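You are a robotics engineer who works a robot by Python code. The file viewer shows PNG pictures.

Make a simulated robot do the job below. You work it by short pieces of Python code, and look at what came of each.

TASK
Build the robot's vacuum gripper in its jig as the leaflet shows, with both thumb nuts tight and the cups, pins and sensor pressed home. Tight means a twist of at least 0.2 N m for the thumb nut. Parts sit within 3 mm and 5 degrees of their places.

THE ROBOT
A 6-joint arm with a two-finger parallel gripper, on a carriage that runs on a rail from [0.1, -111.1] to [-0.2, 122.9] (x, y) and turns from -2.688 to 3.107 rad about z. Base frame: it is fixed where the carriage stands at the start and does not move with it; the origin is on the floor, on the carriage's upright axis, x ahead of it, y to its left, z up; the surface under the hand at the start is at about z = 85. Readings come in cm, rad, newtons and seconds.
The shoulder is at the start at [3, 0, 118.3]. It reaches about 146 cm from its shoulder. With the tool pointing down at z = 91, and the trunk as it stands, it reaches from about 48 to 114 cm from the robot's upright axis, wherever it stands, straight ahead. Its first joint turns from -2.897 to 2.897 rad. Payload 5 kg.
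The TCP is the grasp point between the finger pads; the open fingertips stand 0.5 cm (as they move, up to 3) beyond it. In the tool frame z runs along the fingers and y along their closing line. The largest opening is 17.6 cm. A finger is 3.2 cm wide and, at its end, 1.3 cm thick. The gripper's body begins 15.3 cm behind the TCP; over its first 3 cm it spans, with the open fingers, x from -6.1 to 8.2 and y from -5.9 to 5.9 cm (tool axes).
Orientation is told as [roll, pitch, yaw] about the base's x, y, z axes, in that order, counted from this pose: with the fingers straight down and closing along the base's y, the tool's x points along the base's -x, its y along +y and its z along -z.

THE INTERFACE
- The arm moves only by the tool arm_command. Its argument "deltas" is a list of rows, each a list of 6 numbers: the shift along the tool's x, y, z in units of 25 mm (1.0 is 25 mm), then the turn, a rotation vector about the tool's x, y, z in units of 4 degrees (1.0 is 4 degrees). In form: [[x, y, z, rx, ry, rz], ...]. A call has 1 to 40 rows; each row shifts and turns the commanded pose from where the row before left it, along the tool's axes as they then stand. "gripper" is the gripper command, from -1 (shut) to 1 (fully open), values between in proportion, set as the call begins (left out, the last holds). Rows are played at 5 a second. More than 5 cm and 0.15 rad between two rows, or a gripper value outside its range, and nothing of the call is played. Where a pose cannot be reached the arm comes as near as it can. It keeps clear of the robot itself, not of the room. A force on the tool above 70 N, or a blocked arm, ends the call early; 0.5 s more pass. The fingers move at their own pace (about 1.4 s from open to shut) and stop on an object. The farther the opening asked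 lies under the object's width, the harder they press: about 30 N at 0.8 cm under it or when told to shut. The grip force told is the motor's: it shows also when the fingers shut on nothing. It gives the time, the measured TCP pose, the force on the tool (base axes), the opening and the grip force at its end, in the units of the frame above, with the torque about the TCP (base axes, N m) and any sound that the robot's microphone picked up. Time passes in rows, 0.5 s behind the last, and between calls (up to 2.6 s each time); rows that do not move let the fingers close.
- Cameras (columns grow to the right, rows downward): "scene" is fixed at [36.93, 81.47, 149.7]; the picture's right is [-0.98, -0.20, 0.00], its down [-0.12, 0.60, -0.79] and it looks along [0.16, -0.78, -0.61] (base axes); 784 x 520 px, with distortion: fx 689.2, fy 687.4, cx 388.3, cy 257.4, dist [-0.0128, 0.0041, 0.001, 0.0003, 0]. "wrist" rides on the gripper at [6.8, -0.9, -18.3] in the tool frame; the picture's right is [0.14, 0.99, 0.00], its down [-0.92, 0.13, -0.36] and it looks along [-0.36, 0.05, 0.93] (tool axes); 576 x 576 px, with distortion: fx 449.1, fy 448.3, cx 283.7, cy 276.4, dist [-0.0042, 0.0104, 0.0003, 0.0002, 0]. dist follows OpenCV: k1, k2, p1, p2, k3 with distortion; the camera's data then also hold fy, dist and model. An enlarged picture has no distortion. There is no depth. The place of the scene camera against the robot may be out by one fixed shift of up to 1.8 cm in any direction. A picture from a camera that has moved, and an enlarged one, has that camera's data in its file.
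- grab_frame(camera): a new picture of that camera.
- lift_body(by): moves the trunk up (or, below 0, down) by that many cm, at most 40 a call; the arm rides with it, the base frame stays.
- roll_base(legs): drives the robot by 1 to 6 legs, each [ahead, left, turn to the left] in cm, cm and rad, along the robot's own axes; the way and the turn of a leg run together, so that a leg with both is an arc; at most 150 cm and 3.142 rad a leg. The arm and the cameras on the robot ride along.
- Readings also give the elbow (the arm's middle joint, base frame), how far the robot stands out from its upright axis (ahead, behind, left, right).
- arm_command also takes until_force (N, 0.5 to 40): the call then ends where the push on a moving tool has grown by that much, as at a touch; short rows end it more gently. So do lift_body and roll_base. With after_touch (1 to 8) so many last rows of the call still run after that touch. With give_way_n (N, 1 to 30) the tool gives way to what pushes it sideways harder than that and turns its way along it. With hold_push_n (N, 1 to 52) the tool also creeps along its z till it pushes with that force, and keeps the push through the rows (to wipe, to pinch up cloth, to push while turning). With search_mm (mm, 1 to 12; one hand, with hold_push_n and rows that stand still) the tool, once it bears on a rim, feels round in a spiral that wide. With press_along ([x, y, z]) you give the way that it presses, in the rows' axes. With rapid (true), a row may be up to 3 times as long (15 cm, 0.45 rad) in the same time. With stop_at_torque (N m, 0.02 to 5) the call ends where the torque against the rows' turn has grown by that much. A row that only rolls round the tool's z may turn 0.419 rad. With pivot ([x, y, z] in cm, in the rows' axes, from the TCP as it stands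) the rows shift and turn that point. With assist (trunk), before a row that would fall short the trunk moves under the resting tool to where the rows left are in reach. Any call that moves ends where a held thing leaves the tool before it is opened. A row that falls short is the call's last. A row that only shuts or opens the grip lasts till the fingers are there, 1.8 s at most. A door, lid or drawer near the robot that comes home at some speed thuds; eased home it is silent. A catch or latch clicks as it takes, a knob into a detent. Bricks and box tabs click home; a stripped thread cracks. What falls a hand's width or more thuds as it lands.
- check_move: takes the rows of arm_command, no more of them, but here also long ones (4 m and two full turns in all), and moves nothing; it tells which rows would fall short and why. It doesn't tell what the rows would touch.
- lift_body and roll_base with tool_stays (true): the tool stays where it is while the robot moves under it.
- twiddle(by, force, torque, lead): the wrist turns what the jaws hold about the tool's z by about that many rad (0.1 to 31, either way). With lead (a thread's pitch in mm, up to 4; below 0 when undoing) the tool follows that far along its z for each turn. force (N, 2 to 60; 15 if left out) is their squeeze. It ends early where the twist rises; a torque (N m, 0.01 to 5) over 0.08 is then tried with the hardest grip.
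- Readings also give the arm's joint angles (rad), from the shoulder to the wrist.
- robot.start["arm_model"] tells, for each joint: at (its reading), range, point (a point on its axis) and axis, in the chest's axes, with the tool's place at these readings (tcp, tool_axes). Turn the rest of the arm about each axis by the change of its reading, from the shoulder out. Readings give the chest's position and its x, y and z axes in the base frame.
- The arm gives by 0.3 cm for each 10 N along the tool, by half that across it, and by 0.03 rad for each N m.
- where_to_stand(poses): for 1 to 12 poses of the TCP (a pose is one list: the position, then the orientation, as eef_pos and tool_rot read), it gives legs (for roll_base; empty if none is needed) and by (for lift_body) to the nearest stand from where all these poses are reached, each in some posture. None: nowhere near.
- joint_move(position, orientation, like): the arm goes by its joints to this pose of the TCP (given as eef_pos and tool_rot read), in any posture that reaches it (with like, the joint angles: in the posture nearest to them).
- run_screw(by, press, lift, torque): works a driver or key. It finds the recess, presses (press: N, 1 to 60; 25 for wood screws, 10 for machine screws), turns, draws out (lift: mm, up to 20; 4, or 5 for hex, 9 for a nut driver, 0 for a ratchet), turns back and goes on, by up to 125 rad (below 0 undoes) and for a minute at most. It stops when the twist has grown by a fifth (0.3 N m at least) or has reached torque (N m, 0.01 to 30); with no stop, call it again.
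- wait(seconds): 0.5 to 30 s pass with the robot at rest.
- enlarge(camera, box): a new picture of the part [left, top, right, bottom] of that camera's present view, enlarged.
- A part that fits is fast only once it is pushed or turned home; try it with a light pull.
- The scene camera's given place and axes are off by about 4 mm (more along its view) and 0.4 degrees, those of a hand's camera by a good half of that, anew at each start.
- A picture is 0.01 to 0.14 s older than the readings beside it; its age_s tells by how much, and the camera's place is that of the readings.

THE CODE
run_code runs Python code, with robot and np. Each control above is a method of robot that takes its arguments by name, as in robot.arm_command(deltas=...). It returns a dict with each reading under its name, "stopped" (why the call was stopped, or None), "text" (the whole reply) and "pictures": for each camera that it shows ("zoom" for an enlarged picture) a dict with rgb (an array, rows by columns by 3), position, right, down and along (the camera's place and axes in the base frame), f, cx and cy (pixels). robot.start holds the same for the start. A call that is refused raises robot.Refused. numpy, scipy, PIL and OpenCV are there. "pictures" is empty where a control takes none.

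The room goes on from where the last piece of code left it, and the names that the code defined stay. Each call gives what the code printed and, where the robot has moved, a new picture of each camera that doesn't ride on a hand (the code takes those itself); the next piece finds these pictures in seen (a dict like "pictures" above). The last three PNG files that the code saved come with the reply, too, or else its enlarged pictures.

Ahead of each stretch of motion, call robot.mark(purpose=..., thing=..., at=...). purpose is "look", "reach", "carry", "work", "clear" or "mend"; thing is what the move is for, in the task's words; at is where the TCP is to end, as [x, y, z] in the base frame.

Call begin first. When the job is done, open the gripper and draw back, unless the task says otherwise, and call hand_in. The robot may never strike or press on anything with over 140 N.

Request:
begin()

```text
The code runs in /workdir/runs/start0.
time: 0.0
eef_pos: [80.59, 18.75, 121.19]
tool_rot: [0.0, 0.0, 0.0]
wrist_force: [-1.1, -0.4, -0.4]
ft_torque: [0.0, 0.02, 0.0]
finger_gap: 17.59
gripper_force: 0.0
joint angles: [-0.236, 0.52, 0.0, 1.534, 0.0, 1.087, 0.236]
elbow: [38.3, 8.41, 172.41]
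trunk travel left (down, up): [-15.0, 20.0]
robot x, y, heading: [0.06, 0.04, -0.003]
stands out: [86.8, 24.7, 145.9, 134.1]
chest position: [0.02, 0.05, 118.35]
chest axes: [[1.0, 0.0, 0.0], [0.0, 1.0, 0.0], [0.0, 0.0, 1.0]]
at 0 s; pictures: scene
```

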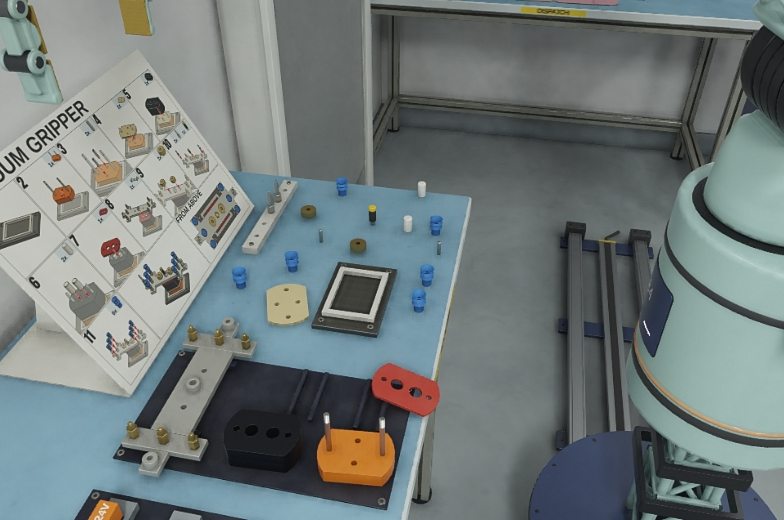

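```python
from PIL import Image
import json
print(robot.start.keys())
print({k:v for k,v in robot.start.items() if k not in('pictures','text')})
def save(p,name):
    Image.fromarray(p['rgb']).save(name)
r=robot.grab_frame(camera='wrist'); 
p=r['pictures']['wrist']; print({k:v for k,v in p.items() if k!='rgb'})
save(p,'w0.png')
r=robot.enlarge(camera='scene',box=[0,40,270,400]); p=r['pictures']['zoom']; print({k:v for k,v in p.items() if k!='rgb'},p['rgb'].shape)
save(p,'leaf.png')
```

```text
dict_keys(['stopped', 'text', 'time', 'eef_pos', 'tool_rot', 'wrist_force', 'ft_torque', 'finger_gap', 'gripper_force', 'joint angles', 'elbow', 'trunk travel left (down, up)', 'robot x, y, heading', 'stands out', 'chest position', 'chest axes', 'pictures', 'arm_model'])
{'stopped': None, 'time': 0.0, 'eef_pos': [80.59, 18.75, 121.19], 'tool_rot': [0.0, 0.0, 0.0], 'wrist_force': [-1.1, -0.4, -0.4], 'ft_torque': [0.0, 0.02, 0.0], 'finger_gap': 17.59, 'gripper_force': 0.0, 'joint angles': [-0.236, 0.52, 0.0, 1.534, 0.0, 1.087, 0.236], 'elbow': [38.3, 8.41, 172.41], 'trunk travel left (down, up)': [-15.0, 20.0], 'robot x, y, heading': [0.06, 0.04, -0.003], 'stands out': [86.8, 24.7, 145.9, 134.1], 'chest position': [0.02, 0.05, 118.35], 'chest axes': [[1.0, 0.0, 0.0], [0.0, 1.0, 0.0], [0.0, 0.0, 1.0]], 'arm_model': {'at': [-0.23649, 0.51993, 0.0, 1.53345, 0.0, 1.08804, 0.23632], 'range': [[-2.86234, 2.86234], [-1.46608, 2.05949], [0.0, 0.0], [0.03491, 2.56563], [-2.86234, 2.86234], [-2.00713, 2.00713], [-3.00197, 3.00197]], 'point': [[3.0, 0.0, -17.8], [3.0, 0.0, 0.0], [12.42, 2.27, 16.91], [38.18, 8.47, 54.14], [53.17, 12.09, 51.14], [80.71, 18.72, 36.29], [80.71, 18.72, 29.29]], 'axis': [[0.0, 0.0, -1.0], [-0.2342, 0.9722, 0.0], [0.0, 0.0, 0.0], [-0.2342, 0.9722, 0.0], [0.8611, 0.2074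, -0.4642], [-0.2342, 0.9722, 0.0], [0.0, 0.0, -1.0]], 'slides': [False, False, False, False, False, False, False], 'tcp': [80.72, 18.72, 2.99], 'tool_axes': [[-1.0, -0.0001, 0.0], [-0.0001, 1.0, 0.0], [0.0, 0.0, -1.0]]}}
{'position': array([ 73.83,  17.67, 139.51]), 'right': array([-1.401e-01,  9.901e-01,  5.000e-04]), 'down': array([0.9223, 0.1304, 0.364 ]), 'along': array([ 0.3605,  0.0514, -0.9314]), 'f': 449.1, 'cx': 283.7, 'cy': 276.4, 'fy': 448.3, 'dist': array([-0.0042,  0.0104,  0.0003,  0.0002,  0.    ]), 'model': 'radial', 'age_s': 0.038}
{'position': array([ 36.93,  81.47, 149.7 ]), 'right': array([-0.9794, -0.2022,  0.    ]), 'down': array([-0.1234,  0.5978, -0.7921]), 'along': array([ 0.1601, -0.7757, -0.6105]), 'f': 988.8, 'cx': 574.5, 'cy': 314.9, 'age_s': 0.049} (521, 784, 3)
at 0 s; pictures: w0.png, leaf.png
```

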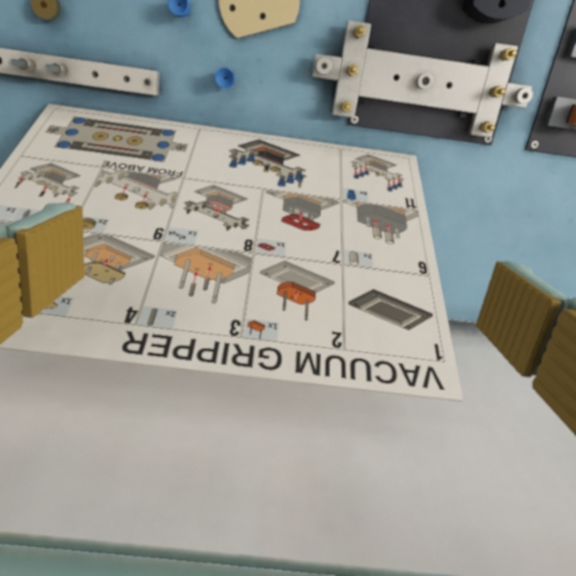

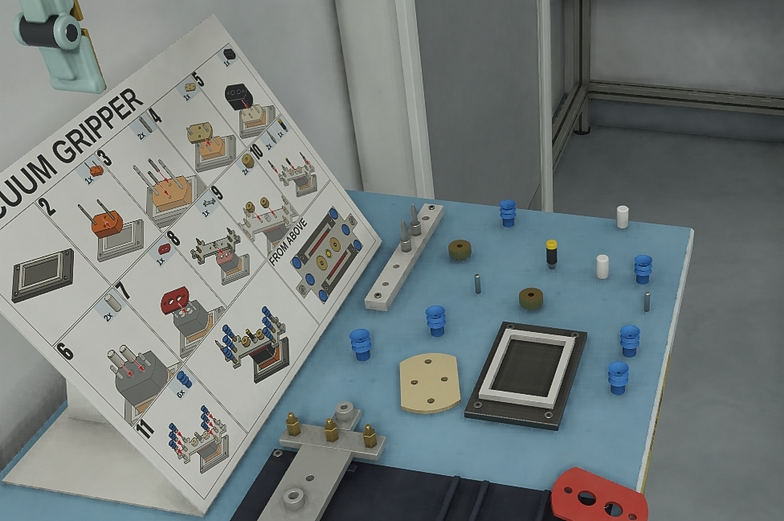

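```python
def zoom(cam,box,name,rot=0):
    r=robot.enlarge(camera=cam,box=box); p=r['pictures']['zoom']
    im=Image.fromarray(p['rgb'])
    if rot: im=im.rotate(rot,expand=True)
    im.save(name); return p
zoom('wrist',[230,240,450,370],'a.png',180)
zoom('wrist',[0,150,260,330],'b.png',180)
zoom('wrist',[200,120,440,280],'c.png',180)
```

```text
at 0 s; pictures: a.png, b.png, c.png
```

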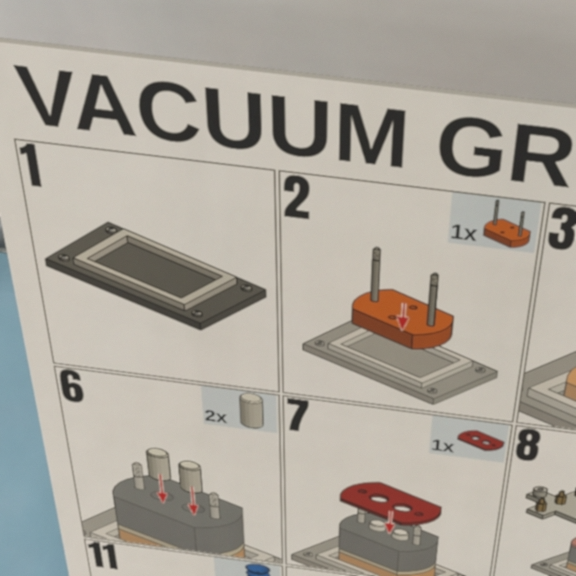

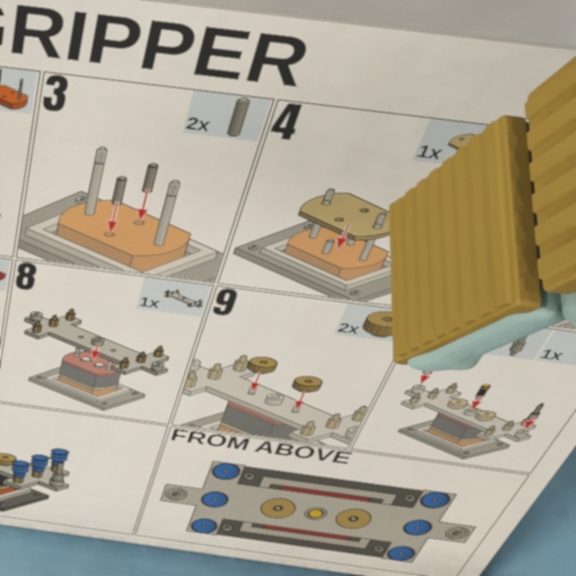

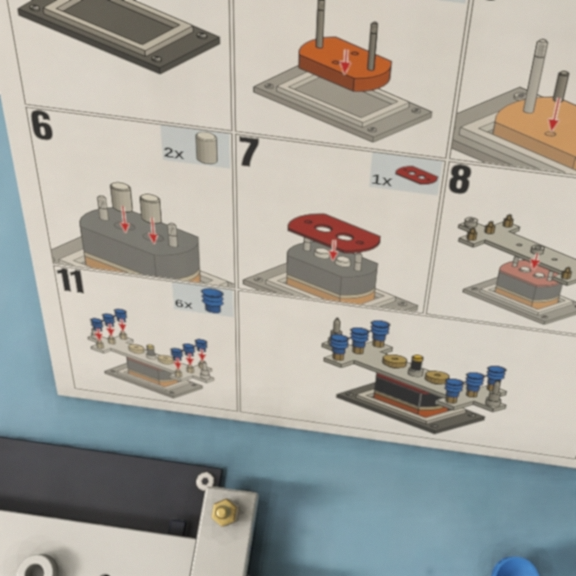

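```python
zoom('scene',[80,55,215,145],'a.png')
zoom('scene',[135,120,255,215],'b.png')
zoom('scene',[130,185,260,310],'c.png')
```

```text
at 0 s; pictures: a.png, b.png, c.png
```

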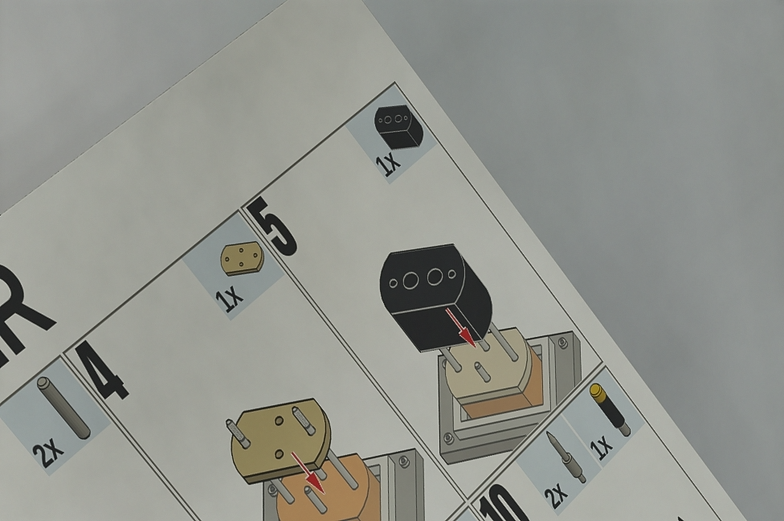

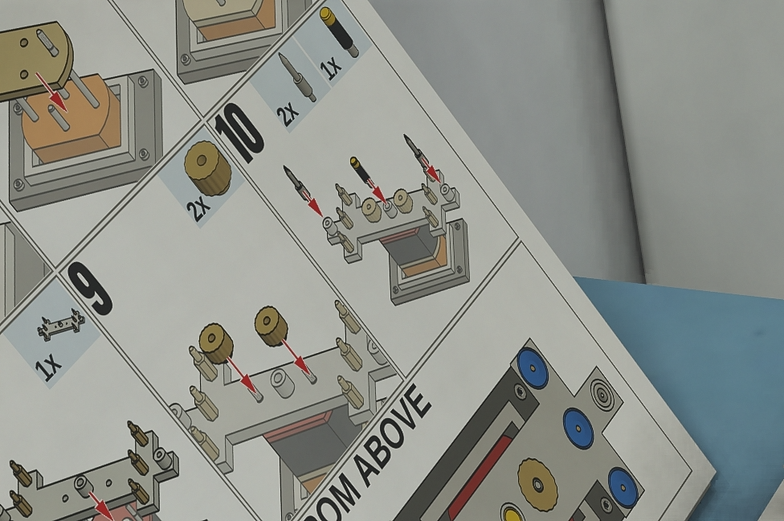

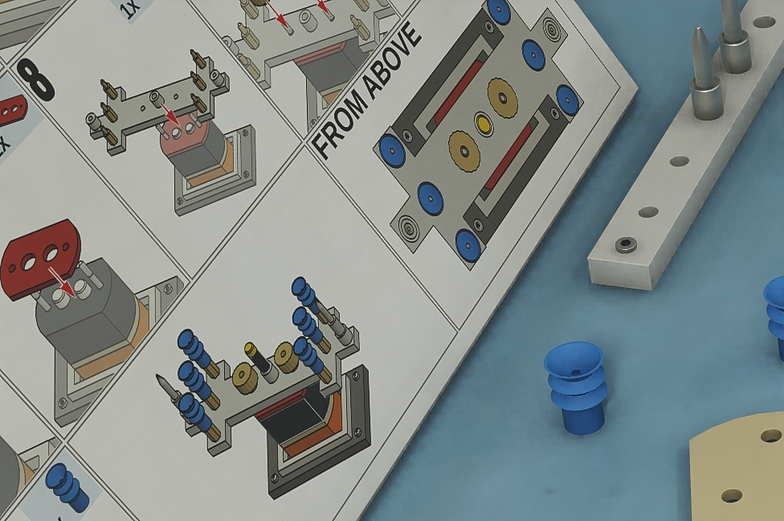

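```python
zoom('scene',[225,165,355,265],'a.png')
zoom('scene',[335,165,475,265],'b.png')
zoom('scene',[225,240,455,345],'c.png')
```

```text
at 0 s; pictures: a.png, b.png, c.png
```

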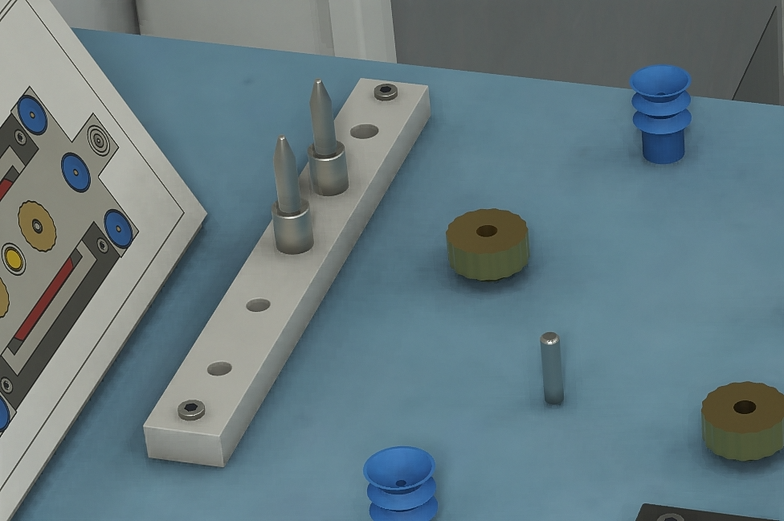

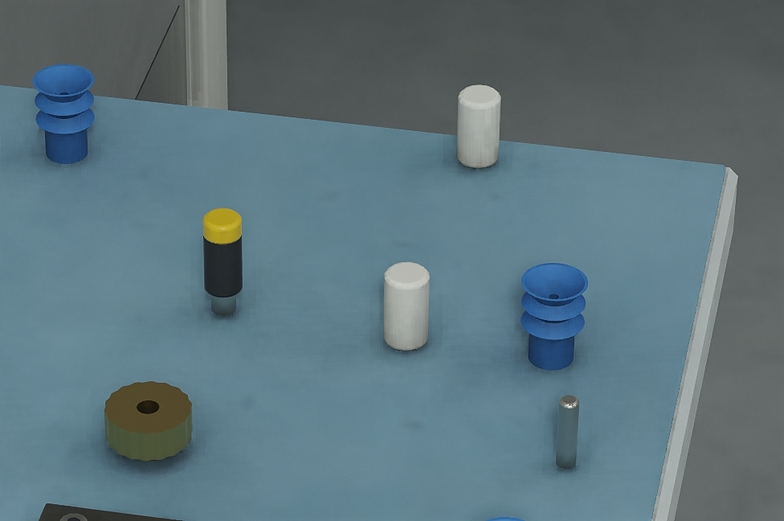

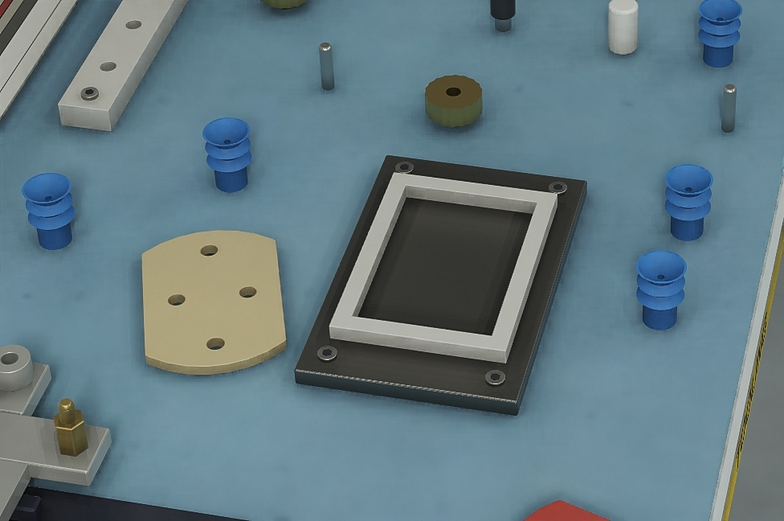

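```python
zoom('scene',[100,305,290,485],'a.png')
zoom('scene',[280,350,450,500],'b.png')
zoom('scene',[200,385,330,485],'c.png')
```

```text
at 0 s; pictures: a.png, b.png, c.png
```

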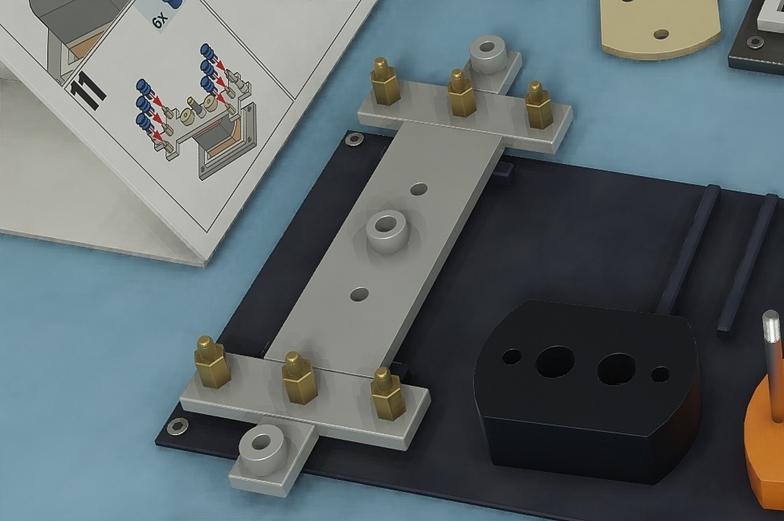

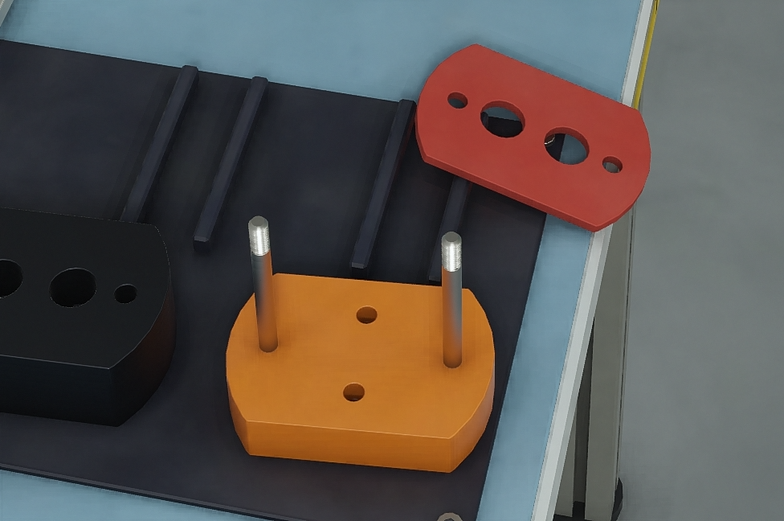

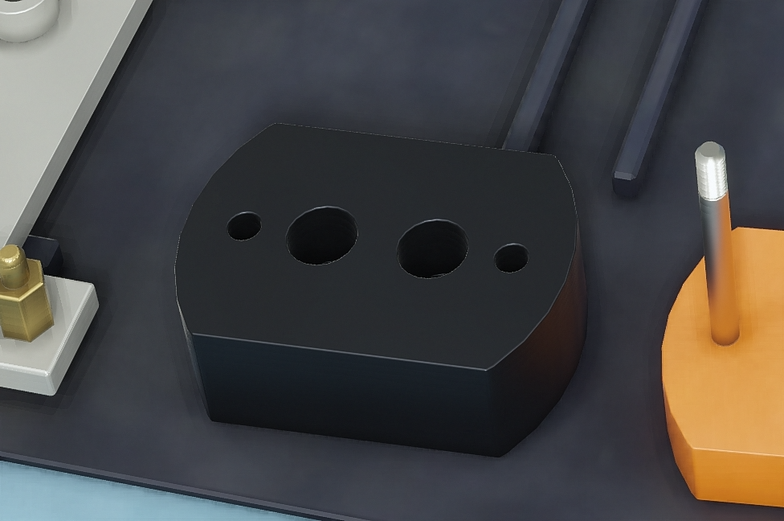

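```python
import cv2
from scipy.spatial.transform import Rotation as Rot
np.set_printoptions(precision=3,suppress=True,linewidth=160)
def ray(p,u,v):
    f=p['f']; fy=p.get('fy',f)
    if 'dist' in p and p['dist'] is not None:
        K=np.array([[f,0,p['cx']],[0,fy,p['cy']],[0,0,1]])
        x,y=cv2.undistortPoints(np.array([[[u,v]]],float),K,np.array(p['dist'],float))[0,0]
    else: x,y=(u-p['cx'])/f,(v-p['cy'])/fy
    d=np.array(p['along'])+x*np.array(p['right'])+y*np.array(p['down'])
    return np.array(p['position'],float),d/np.linalg.norm(d)
def onz(p,u,v,z):
    o,d=ray(p,u,v); return o+d*(z-o[2])/d[2]
def proj(p,X):
    X=np.atleast_2d(X)-np.array(p['position']); 
    c=np.stack([X@p['right'],X@p['down'],X@p['along']],1)
    f=p['f']; fy=p.get('fy',f)
    K=np.array([[f,0,p['cx']],[0,fy,p['cy']],[0,0,1]])
    d=np.array(p['dist'],float) if 'dist' in p else np.zeros(5)
    return cv2.projectPoints(c,np.zeros(3),np.zeros(3),K,d)[0][:,0]
def tri(obs):
    A=np.zeros((3,3));b=np.zeros(3)
    R=[ray(*o) for o in obs]
    for o,d in R:
        M=np.eye(3)-np.outer(d,d);A+=M;b+=M@o
    X=np.linalg.solve(A,b)
    return X,[np.linalg.norm(np.cross(X-o,d)) for o,d in R]
S0=robot.grab_frame(camera='scene')['pictures']['scene']
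W0=robot.grab_frame(camera='wrist')['pictures']['wrist']
pts={'cupA':(240,286),'cupB':(292,269),'cupC':(342,194),'cupD':(436,233),'cupE':(426,283),'cupF':(418,309),'dow1':(321,241),'dow2':(439,254),'nut1':(308,216),'nut2':(358,250),'sens':(372,224),'f1':(422,195),'f2':(408,230),'gasket':(288,305),'jig':(355,300),'orange':(356,468),'black':(264,452),'red':(406,392),'frame':(193,390),'pin1':(273,210),'pin2':(279,199),'leafL':(130,395),'leafR':(254,206),'tabcorner':(470,198),'tabedge':(408,515)}
for k,(u,v) in pts.items(): print(k,onz(S0,u,v,85))
print(tri([(S0,239.3,272),(W0,224,77)]))
print(tri([(S0,193.6,382),(W0,425,81)]))
print(tri([(S0,308.5,209),(W0,44,7)]))
print(tri([(S0,130,395),(W0,416,156)]))
print(tri([(S0,254,206),(W0,50,104)]))
print(tri([(S0,137,50),(W0,0,349)]))
print(tri([(S0,253,243),(W0,149,83)]))
```

```text
cupA [73.719 10.349 85.   ]
cupB [67.516  4.999 85.   ]
cupC [ 65.501 -16.925  85.   ]
cupD [47.672 -8.621 85.   ]
cupE [47.235  4.183 85.   ]
cupF [47.422 10.049 85.   ]
dow1 [65.224 -2.766 85.   ]
dow2 [46.387 -3.172 85.   ]
nut1 [69.317 -9.144 85.   ]
nut2 [58.909 -1.639 85.   ]
sens [58.338 -9.015 85.   ]
f1 [ 51.755 -19.428  85.   ]
f2 [52.244 -8.531 85.   ]
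gasket [65.533 12.926 85.   ]
jig [56.526  9.972 85.   ]
orange [49.687 37.262 85.   ]
black [60.333 37.307 85.   ]
red [46.293 25.368 85.   ]
frame [72.034 30.369 85.   ]
pin1 [75.644 -9.689 85.   ]
pin2 [ 75.768 -13.168  85.   ]
leafL [79.256 32.69  85.   ]
leafR [ 79.23  -10.209  85.   ]
tabcorner [ 43.451 -20.158  85.   ]
tabedge [43.051 41.736 85.   ]
(array([72.608, 11.39 , 88.732]), [np.float64(0.2788916268619749), np.float64(0.2788916268619975)])
(array([70.117, 32.076, 88.819]), [np.float64(0.32696231255320196), np.float64(0.32696231255319586)])
(array([68.484, -7.331, 87.693]), [np.float64(0.0026941106774272193), np.float64(0.0026941106774119447)])
(array([77.846, 33.737, 86.558]), [np.float64(0.3954612099279442), np.float64(0.3954612099279715)])
(array([77.79 , -7.418, 87.048]), [np.float64(0.14189546373028544), np.float64(0.14189546373027281)])
(array([ 87.725,   3.203, 117.081]), [np.float64(1.3654398232154268), np.float64(1.365439823215424)])
(array([74.03 ,  3.278, 87.661]), [np.float64(0.005543302217845021), np.float64(0.005543302217829452)])
at 0 s; pictures: none, as the robot has not moved
```

```python
R0=np.diag([-1.,1,-1])
def Rm(rpy): return Rot.from_euler('xyz',rpy).as_matrix()@R0
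def rpy_of(R): return Rot.from_matrix(R@R0).as_euler('xyz')
last=robot.start
def cur(): return np.array(last['eef_pos'],float),Rm(last['tool_rot'])
def rows_from(poses,p0,Ra):
    rows=[]
    for p,R in poses:
        rows.append(list(Ra.T@(p-p0)/2.5)+list(Rot.from_matrix(Ra.T@R).as_rotvec()/np.radians(4)))
        p0,Ra=p,R
    return [[float(x) for x in r] for r in rows]
def chk(lst):
    p0,Ra=cur()
    r=robot.check_move(deltas=rows_from([(np.array(p,float),Rm([0,0,y])) for p,y in lst],p0,Ra))
    return r['text']
for p in [(45.5,-1.5,88),(46.5,5.5,89),(47,-7,89),(45.5,-1.5,100),(45.5,-1.5,104),(50,-18,89)]:
    print(p,chk([(p,0)]))
r=robot.where_to_stand(poses=[[45.5,-1.5,88,0,0,0],[46.5,5.5,89,0,0,0],[47,-7,89,0,0,0],[45.5,-1.5,102,0,0,0],[46,11,89,0,0,0],[45,26,89,0,0,0],[48,38,89,0,0,0],[75,-12,90,0,0,0],[55,10,105,0,0,1.57]])
print(r['text'])
```

```text
(45.5, -1.5, 88) would fall short: row 1 (row 1: joint 3 at its end (1 is at the shoulder); short by 1.9 cm and 0.0 rad; the last pose is in reach with the trunk moved by -10.0 cm; with assist the robot looks for a place from which the rows are in reach)
(46.5, 5.5, 89) every row is in reach
(47, -7, 89) every row is in reach
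(45.5, -1.5, 100) every row is in reach
(45.5, -1.5, 104) every row is in reach
(50, -18, 89) every row is in reach
legs: []
by: -10.0
at 0 s; pictures: scene
```

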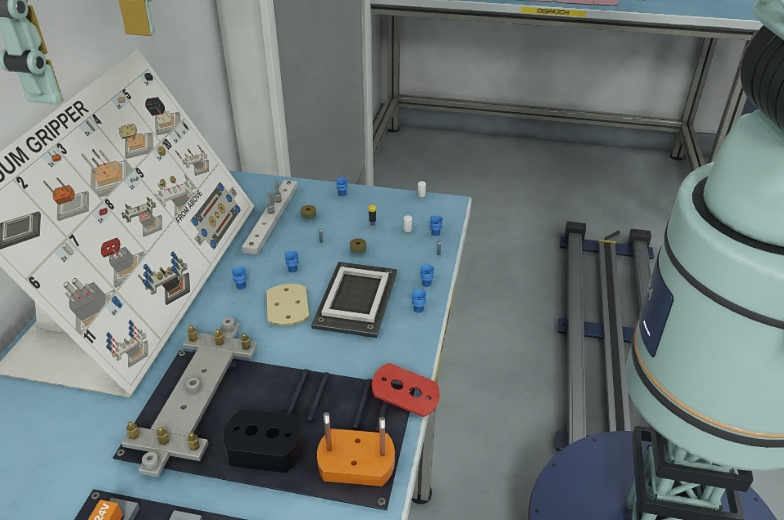

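```python
LOG=[];PICS={}
def upd(r,show=True):
    global last
    last=r; LOG.append({k:v for k,v in r.items() if k!='pictures'})
    if show: print('t',r['time'],'pos',r['eef_pos'],'rot',r['tool_rot'],'F',r['wrist_force'],'T',r['ft_torque'],'gap',r['finger_gap'],'gf',r['gripper_force'],'stop',r['stopped'])
    extra=[l for l in r['text'].split('\n') if not l.startswith(('time','eef_pos','tool_rot','wrist_force','ft_torque','finger_gap','gripper_force','joint angles','elbow','trunk travel','robot x','stands out','chest'))]
    if show and extra: print('   ',extra)
    return r
def G(gap): return float(np.clip(2*gap/17.6-1,-1,1))
def pose6(): return np.array(list(last['eef_pos'])+list(last['tool_rot']),float)
def W6(p,yaw=0,roll=0,pitch=0): return np.array([p[0],p[1],p[2],roll,pitch,yaw],float)
def plan(wps,start,vmax=4.2,wmax=0.135,blend=4.0,ramp=2.5):
    P=[np.array(start,float)]+[np.array(w,float) for w in wps]
    D=[P[0]]
    for i in range(1,len(P)-1):
        a,b,c=P[i-1],P[i],P[i+1]
        bl=blend[i-1] if hasattr(blend,'__len__') else blend
        la=max(np.linalg.norm((b-a)[:3]),1e-6); lc=max(np.linalg.norm((c-b)[:3]),1e-6)
        s=b+(a-b)*min(0.5,bl/la); e=b+(c-b)*min(0.5,bl/lc)
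        p=D[-1]
        D+=[p+(s-p)*t for t in np.linspace(0,1,30)[1:]]
        D+=[(1-t)**2*s+2*t*(1-t)*b+t*t*e for t in np.linspace(0,1,30)[1:]]
    p=D[-1]; D+=[p+(P[-1]-p)*t for t in np.linspace(0,1,30)[1:]]
    D=np.array(D); d=np.diff(D,axis=0)
    c=np.maximum(np.linalg.norm(d[:,:3],axis=1)/vmax,np.linalg.norm(d[:,3:],axis=1)/wmax)+1e-9
    s=np.r_[0,np.cumsum(c)]; L=s[-1]
    T=L+ramp if L>=ramp else 2*np.sqrt(L*ramp)
    n=max(1,int(np.ceil(T)))
    tt=np.linspace(0,T,400); v=np.minimum(1,np.minimum(tt,T-tt)/ramp); ss=np.r_[0,np.cumsum((v[1:]+v[:-1])/2)]; ss*=L/max(ss[-1],1e-12)
    sq=np.interp(np.linspace(0,T,n+1)[1:],tt,ss)
    return np.stack([np.interp(sq,s,D[:,j]) for j in range(6)],1)
def go(wps,gap=None,still=0,show=True,vmax=4.2,wmax=0.135,blend=4.0,ramp=2.5,start=None,**kw):
    st=pose6() if start is None else start
    Q=plan(wps,st,vmax,wmax,blend,ramp)
    rows=rows_from([(q[:3],Rm(q[3:])) for q in Q],st[:3],Rm(st[3:]))+[[0.]*6]*still
    a=dict(deltas=rows,**kw)
    if gap is not None: a['gripper']=G(gap)
    return upd(robot.arm_command(**a),show)
def snap(name,savefile=True):
    r=robot.grab_frame(camera='wrist'); p=r['pictures']['wrist']; p['tcp']=pose6(); p['gap']=last['finger_gap']; PICS[name]=p
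    if savefile: save(p,name+'.png')
    return p
W0['tcp']=pose6(); PICS['w0']=W0
def zshot(cam,box,name,savefile=True):
    p=robot.enlarge(camera=cam,box=[float(b) for b in box])['pictures']['zoom']; p['tcp']=pose6(); p['cam']=cam; PICS[name]=p
    if savefile: save(p,name+'.png')
    return p
o,d=ray(S0,137,50); print('leaflet top corner',o+d*(-9-o[1])/d[1])
# keep high-res tiles of this first view for later triangulation
for i,b in enumerate([[0,0,144,144],[140,0,284,144],[290,10,434,154],[410,10,554,154]]): zshot('wrist',b,'w0_%d'%i,False)
robot.mark(purpose='reach',thing='orange base with studs',at=[48.8,38.5,90])
upd(robot.lift_body(by=-10.5))
go([W6((53,11,112))],gap=8.6)
snap('w1')
```

```text
leaflet top corner [ 93.9    -9.    111.733]
t 1.9 pos [80.82, 18.85, 110.89] rot [0.0, 0.0, 0.0] F [0.1, 0.0, 0.4] T [-0.02, -0.01, -0.04] gap 17.59 gf 0.0 stop None
t 3.9 pos [59.12, 12.59, 111.47] rot [0.0, -0.003, 0.0] F [-0.8, 0.1, 0.5] T [-0.02, -0.03, -0.01] gap 8.64 gf 0.1 stop None
    ["out of reach, approached as far as the arm can: row 8 (row 8: the arm would meet the robot's body; short by 3.6 cm and 0.0 rad)", "joints allow a turn about the tool's z of: [2.793, -3.142]"]
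at 4 s; pictures: scene, w1.png
```

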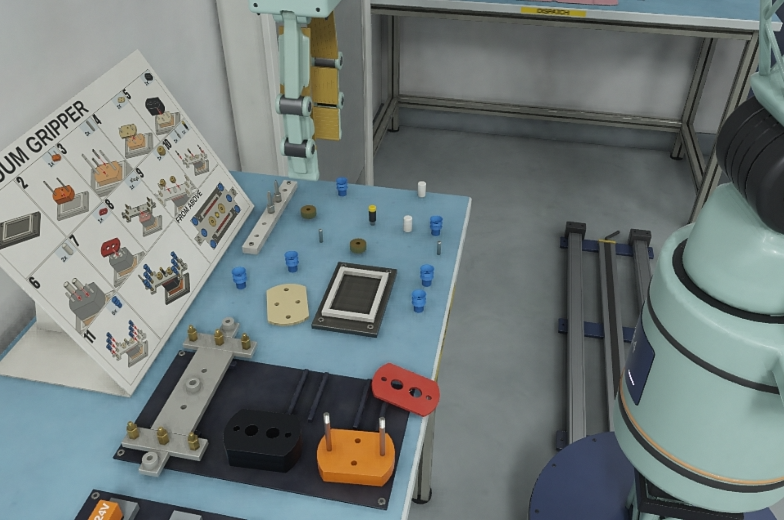

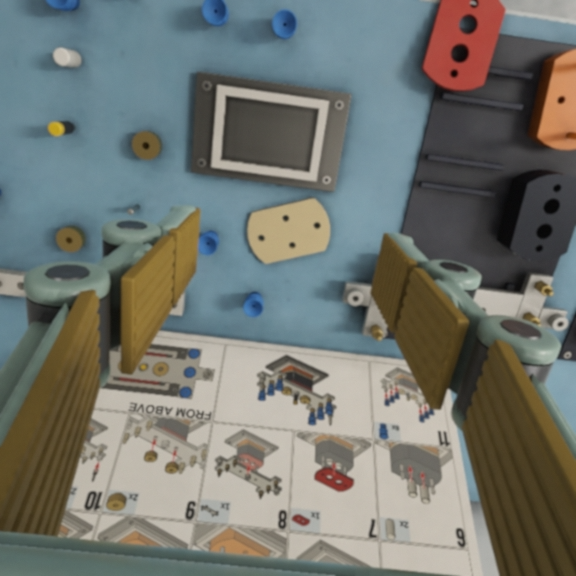

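```python
print(last['text'])
zshot('wrist',[180,45,360,225],'w1_jig')
zshot('wrist',[230,170,350,290],'w1_gasket')
zshot('wrist',[400,0,576,176],'w1_red')
zshot('wrist',[456,150,576,270],'w1_black',False)
zshot('wrist',[20,100,180,260],'w1_nuts',False)
zshot('wrist',[20,0,180,160],'w1_sens',False)
zshot('wrist',[180,0,320,140],'w1_cups',False)
zshot('wrist',[170,210,290,330],'w1_cupsAB',False)
zshot('wrist',[330,250,450,370],'w1_fr1',False)
zshot('wrist',[456,250,576,370],'w1_fr2',False)
S1=zshot('scene',[245,0,395,200],'s1_fing',False)
def ok(p,yaw=0):
    t=chk([(p,yaw)]); return 'ok' if t.startswith('every') else t[:110]
for yaw in (0,1.57,-1.57):
  for z in (89,95,100,105):
    print(yaw,z,[ok((x,0,z),yaw)[:2] for x in (45,47,50,53,56)])
print(ok((45.5,-1.5,88)));print(ok((45.5,-1.5,98)))
```

```text
time: 3.9
eef_pos: [59.12, 12.59, 111.47]
tool_rot: [0.0, -0.003, 0.0]
wrist_force: [-0.8, 0.1, 0.5]
ft_torque: [-0.02, -0.03, -0.01]
finger_gap: 8.64
gripper_force: 0.1
joint angles: [-0.222, 0.208, 0.0, 2.035, 0.0, 0.897, 0.222]
elbow: [20.2, 4.19, 170.28]
out of reach, approached as far as the arm can: row 8 (row 8: the arm would meet the robot's body; short by 3.6 cm and 0.0 rad)
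joints allow a turn about the tool's z of: [2.793, -3.142]
trunk travel left (down, up): [-4.5, 30.5]
robot x, y, heading: [0.05, 0.04, -0.003]
stands out: [65.4, 24.7, 145.9, 134.1]
chest position: [0.01, 0.05, 107.93]
chest axes: [[1.0, 0.0, -0.0001], [0.0, 1.0, 0.0], [0.0001, 0.0, 1.0]]
0 89 ['ok', 'ok', 'ok', 'ok', 'ok']
0 95 ['ok', 'ok', 'ok', 'ok', 'ok']
0 100 ['wo', 'wo', 'ok', 'ok', 'ok']
0 105 ['wo', 'wo', 'wo', 'ok', 'ok']
1.57 89 ['ok', 'ok', 'ok', 'ok', 'ok']
1.57 95 ['ok', 'ok', 'ok', 'ok', 'ok']
1.57 100 ['wo', 'wo', 'ok', 'ok', 'ok']
1.57 105 ['wo', 'wo', 'wo', 'ok', 'ok']
-1.57 89 ['ok', 'ok', 'ok', 'ok', 'ok']
-1.57 95 ['ok', 'ok', 'ok', 'ok', 'ok']
-1.57 100 ['wo', 'wo', 'ok', 'ok', 'ok']
-1.57 105 ['wo', 'wo', 'wo', 'ok', 'ok']
ok
would fall short: row 1 (row 1: the arm would meet the robot's body; short by 22.8 cm and 0.0 rad; another pos
at 4 s; pictures: scene, w1_jig.png, w1_gasket.png, w1_red.png
```

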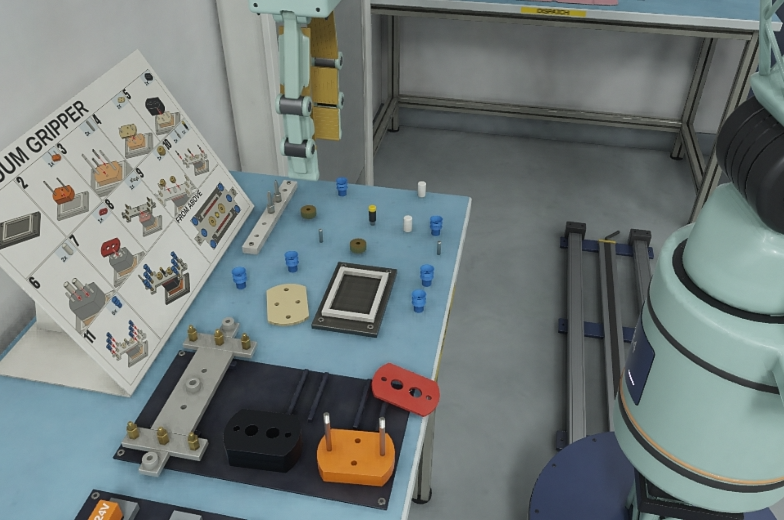

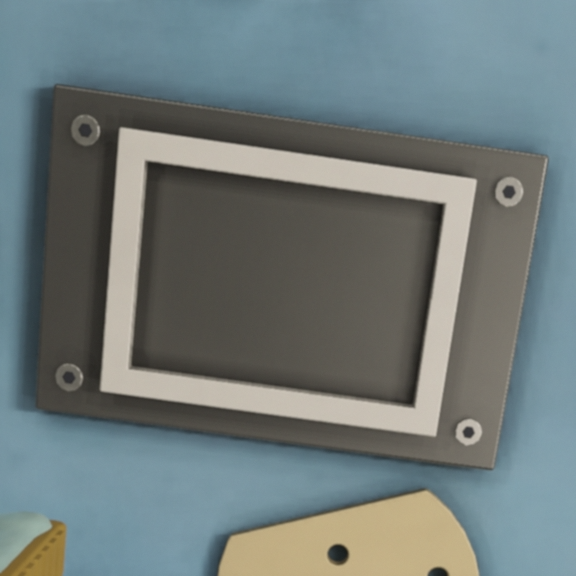

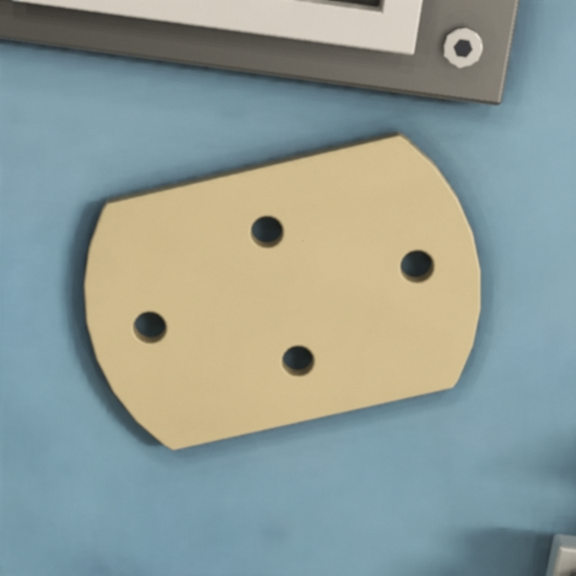

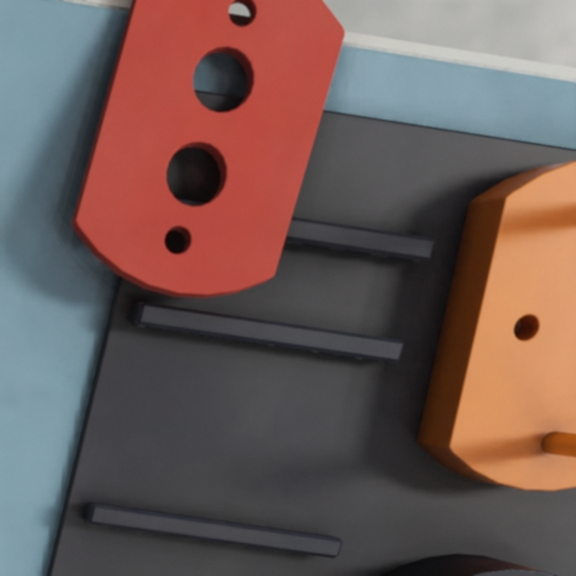

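```python
from scipy.optimize import least_squares
from scipy.ndimage import map_coordinates, gaussian_filter
zshot('scene',[300,255,410,340],'s_jig')
zshot('scene',[240,240,350,335],'s_gasket')
zshot('scene',[350,350,460,425],'s_red')
zshot('scene',[290,400,420,500],'s_orange',False)
zshot('scene',[205,395,325,480],'s_black',False)
zshot('scene',[165,305,275,400],'s_fr1',False)
zshot('scene',[110,395,230,485],'s_fr2',False)
zshot('scene',[225,170,345,262],'s_rack',False)
zshot('scene',[330,170,460,262],'s_small',False)
zshot('scene',[385,240,465,320],'s_cupsEF',False)
```

```text
at 4 s; pictures: s_jig.png, s_gasket.png, s_red.png
```

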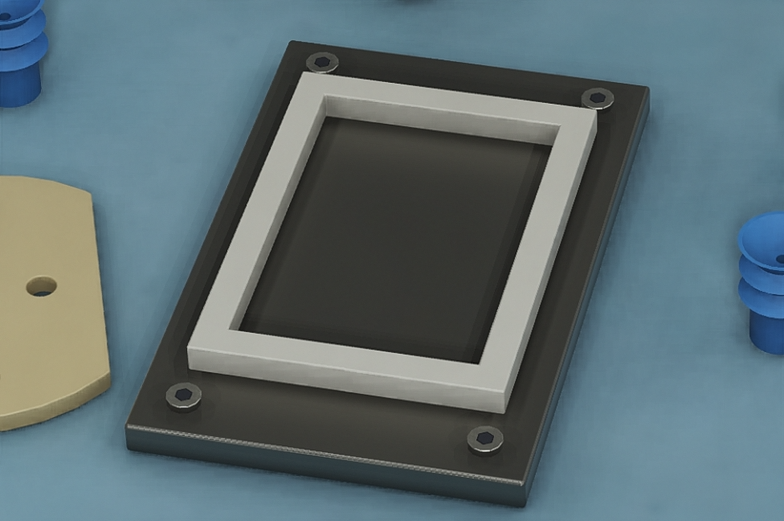

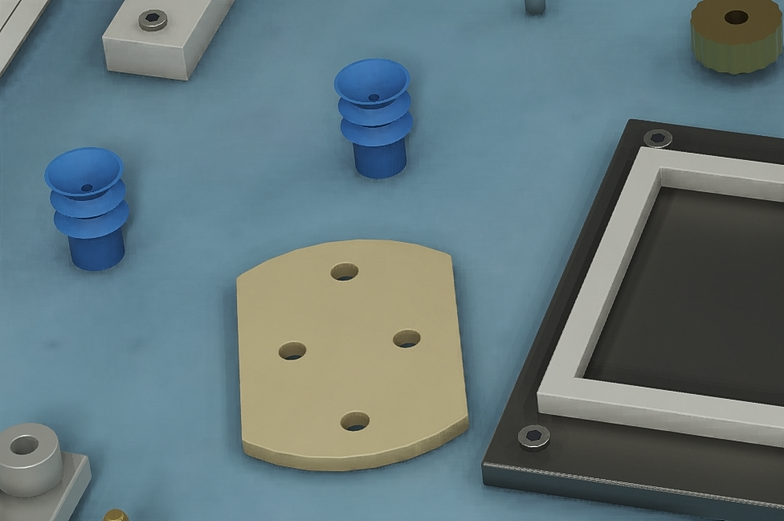

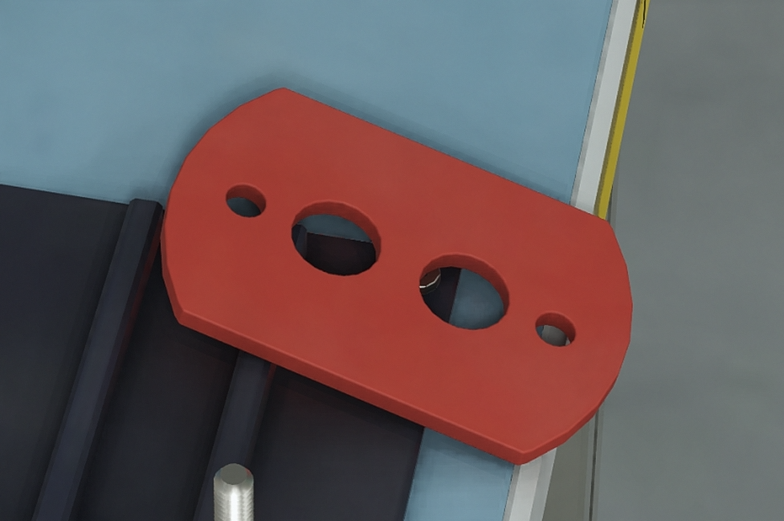

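```python
CAL={'wrist':np.zeros(6),'scene':np.zeros(6)}
PICS['w0']['cam']='wrist'; PICS['w1']['cam']='wrist'; S0['cam']='scene'; PICS['s0']=S0
def cam_of(p): return p.get('cam','wrist')
def corr(p,cal=None,extra=None):
    c=(cal or CAL)[cam_of(p)]
    Rc=np.stack([p['right'],p['down'],p['along']],1).astype(float)
    U,_,Vt=np.linalg.svd(Rc); Rc=U@Vt
    o=np.array(p['position'],float)+Rc@c[:3]; Rc=Rc@Rot.from_rotvec(c[3:]).as_matrix()
    if extra is not None:
        o=o+extra[:3]; Rc=Rot.from_rotvec(extra[3:]).as_matrix()@Rc
    q=dict(p); q['position']=o; q['right'],q['down'],q['along']=Rc.T
    return q
def C(name): return corr(PICS[name])
OBS={}
def ob(pic,d):
    for k,v in d.items(): OBS.setdefault(k,{})[pic]=v
def bundle(verbose=True,extra_res=None):
    keys=[k for k in OBS if len({tuple(np.round(PICS[n]['position'],1)) for n in OBS[k]})>=2]
    stations=sorted({tuple(np.round(PICS[n]['position'],2)) for k in keys for n in OBS[k] if cam_of(PICS[n])=='wrist'})
    X0=[tri([(C(n),*uv) for n,uv in OBS[k].items()])[0] for k in keys]
    x0=np.r_[CAL['wrist'],CAL['scene'],np.zeros(6*len(stations)),np.ravel(X0)]
    names=sorted({n for k in keys for n in OBS[k]})
    idx={n:[i for i,k in enumerate(keys) if n in OBS[k]] for n in names}
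    uvs={n:np.array([OBS[keys[i]][n] for i in idx[n]],float) for n in names}
    ns=len(stations)
    def res(x,det=False):
        cal={'wrist':x[:6],'scene':x[6:12]}; E=x[12:12+6*ns].reshape(-1,6); X=x[12+6*ns:].reshape(-1,3)
        out=[x[:3]/0.2,x[3:6]/0.004,x[6:9]/1.2,x[9:12]/0.007,(E[:,:3]/0.02).ravel(),(E[:,3:]/0.0007).ravel()]; D={}
        for n in names:
            p=PICS[n]; e=E[stations.index(tuple(np.round(p['position'],2)))] if cam_of(p)=='wrist' else None
            r=proj(corr(p,cal,e),X[idx[n]])-uvs[n]; D[n]=r
            out.append(r.ravel()/(1.0 if p['f']>800 else 0.6))
        if extra_res: out.append(np.array(extra_res(dict(zip(keys,X)))))
        return D if det else np.concatenate(out)
    s=least_squares(res,x0,loss='soft_l1',f_scale=2.0,x_scale='jac')
    CAL['wrist']=s.x[:6].copy();CAL['scene']=s.x[6:12].copy()
    X=dict(zip(keys,s.x[12+6*ns:].reshape(-1,3)))
    cov=np.linalg.pinv(s.jac.T@s.jac); sd=np.sqrt(np.diag(cov))
    if verbose:
        print('wrist',CAL['wrist'][:3],np.degrees(CAL['wrist'][3:]),'sd',sd[:3],np.degrees(sd[3:6]));print('scene',CAL['scene'][:3],np.degrees(CAL['scene'][3:]),'sd',sd[6:9])
        for n,r in res(s.x,True).items(): print(n,'rms %.2f max %.1f'%(np.sqrt((r**2).mean()),np.abs(r).max()),keys[idx[n][np.abs(r).max(1).argmax()]],end=' | ')
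        print(); print('stations',s.x[12:12+6*ns].reshape(-1,6)*[1,1,1,1000,1000,1000])
    return X
ob('w1_jig',dict(jA=(85.5,130),jB=(509,191),jC=(69,377),jD=(468.5,432),oa=(120,127),ob=(476,180),oc=(100,390),od=(436,436),ia=(146,161),ib=(445,204),ic=(130,367),id=(415,407)))
ob('s_jig',dict(jA=(597.5,98),jB=(485,439),jC=(322,62),jD=(183.5,395.5),oa=(597,109),ob=(505,393),oc=(303,71),od=(188,347),ia=(560,126),ib=(479,364),ic=(323,95),id=(229,330)))
ob('w1_gasket',dict(g1=(150,327),g2=(417,266),g3=(267,231),g4=(298,360)))
ob('s_gasket',dict(g1=(344.5,271.5),g2=(355,421),g3=(406.5,339),g4=(292.5,351),rackscrew=(152.5,19),nut2=(736,17)))
ob('w1_red',dict(r1=(178,240),r2=(197,174),r3=(224,79),r4=(242,12)))
ob('s_red',dict(r1=(245.5,200.5),r2=(336.5,238),r3=(464.5,291.5),r4=(555.5,329.5)))
def sheet(names,fn,h=576):
    ims=[Image.fromarray(PICS[n]['rgb']) for n in names]
    W=sum(i.width for i in ims); o=Image.new('RGB',(W,max(i.height for i in ims))); x=0
    for i in ims: o.paste(i,(x,0)); x+=i.width
    o.save(fn)
X=bundle()
for k,v in X.items(): print(k,v)
sheet(['w0_0','w0_1'],'a.png');sheet(['w0_2','w0_3'],'b.png');sheet(['w1_fr1','w1_fr2'],'c.png')
```

```text
wrist [0.002 0.026 0.009] [-0.026 -0.113  0.092] sd [0.2   0.199 0.198] [0.215 0.228 0.207]
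scene [1.092 0.024 0.037] [-0.231 -0.13  -0.241] sd [0.467 0.66  1.129]
s_gasket rms 0.09 max 0.2 g1 | s_jig rms 0.38 max 1.3 ic | s_red rms 0.12 max 0.3 r3 | w1_gasket rms 0.07 max 0.2 g1 | w1_jig rms 0.47 max 1.7 ic | w1_red rms 0.17 max 0.4 r3 | 
stations [[ 0.     0.     0.    -0.035 -0.019 -0.067]]
jA [51.872  4.53  86.229]
jB [51.832 16.54  86.211]
jC [58.678  4.549 86.214]
jD [58.644 16.56  86.193]
oa [51.67   5.55  86.736]
ob [51.643 15.511 86.672]
oc [58.859  5.557 86.692]
od [58.807 15.562 86.712]
ia [52.416  6.332 86.715]
ib [52.393 14.757 86.708]
ic [58.117  6.385 86.731]
id [58.072 14.814 86.692]
g1 [65.431 11.034 85.684]
g2 [63.336 16.44  85.684]
g3 [63.033 13.211 85.663]
g4 [65.732 14.259 85.666]
r1 [47.968 25.869 86.989]
r2 [46.312 26.054 86.611]
r3 [43.981 26.316 86.071]
r4 [42.344 26.478 85.659]
at 4 s; pictures: a.png, b.png, c.png
```

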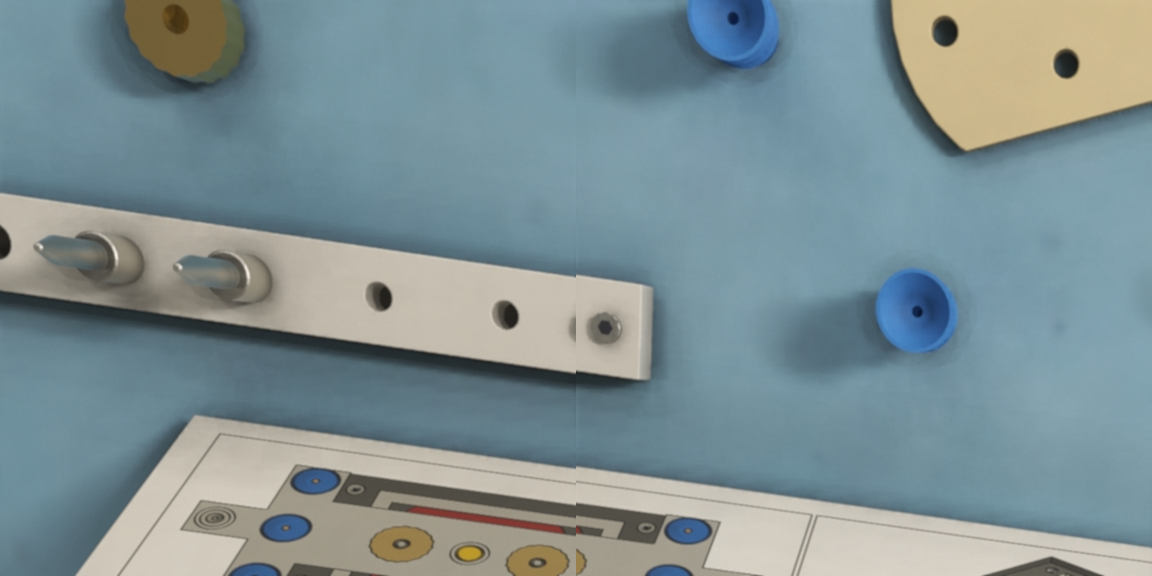

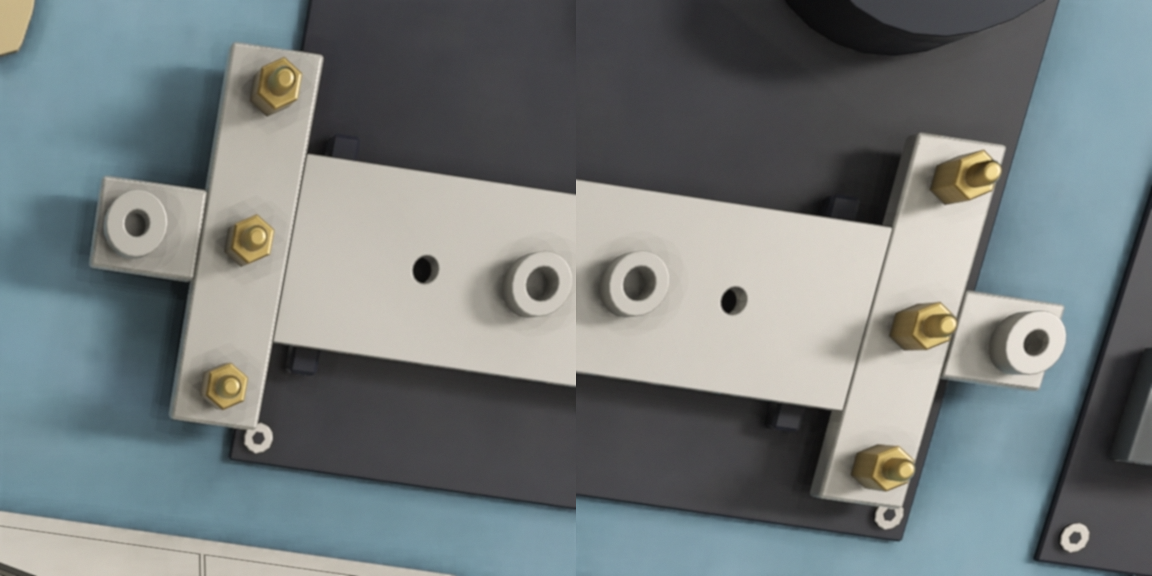

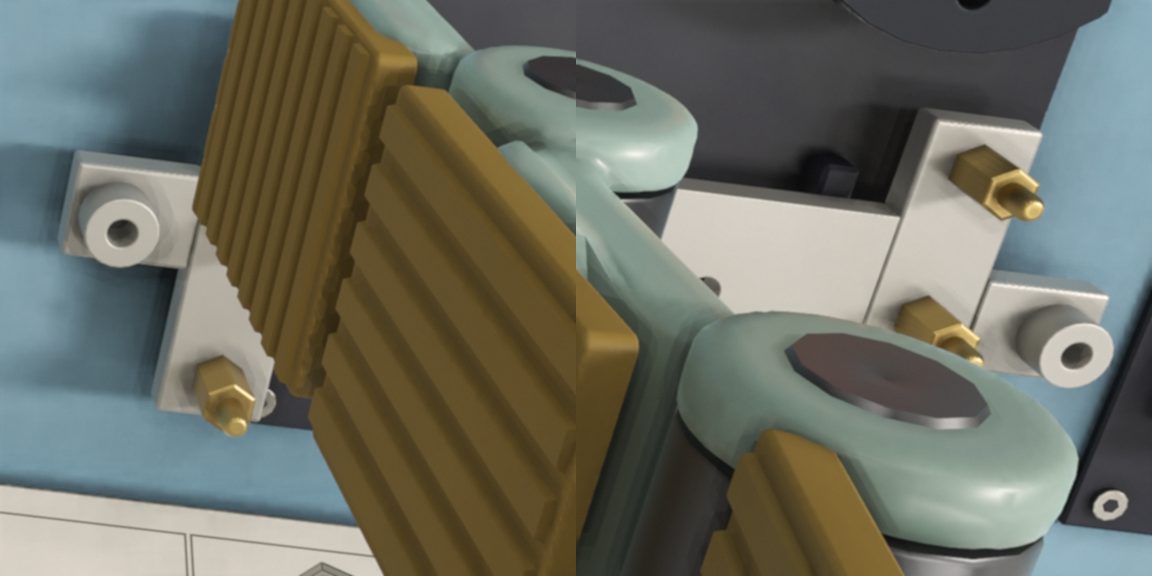

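```python
save(PICS['s_fr1'],'a.png');save(PICS['s_fr2'],'b.png');save(PICS['s_orange'],'c.png')
```

```text
at 4 s; pictures: a.png, b.png, c.png
```

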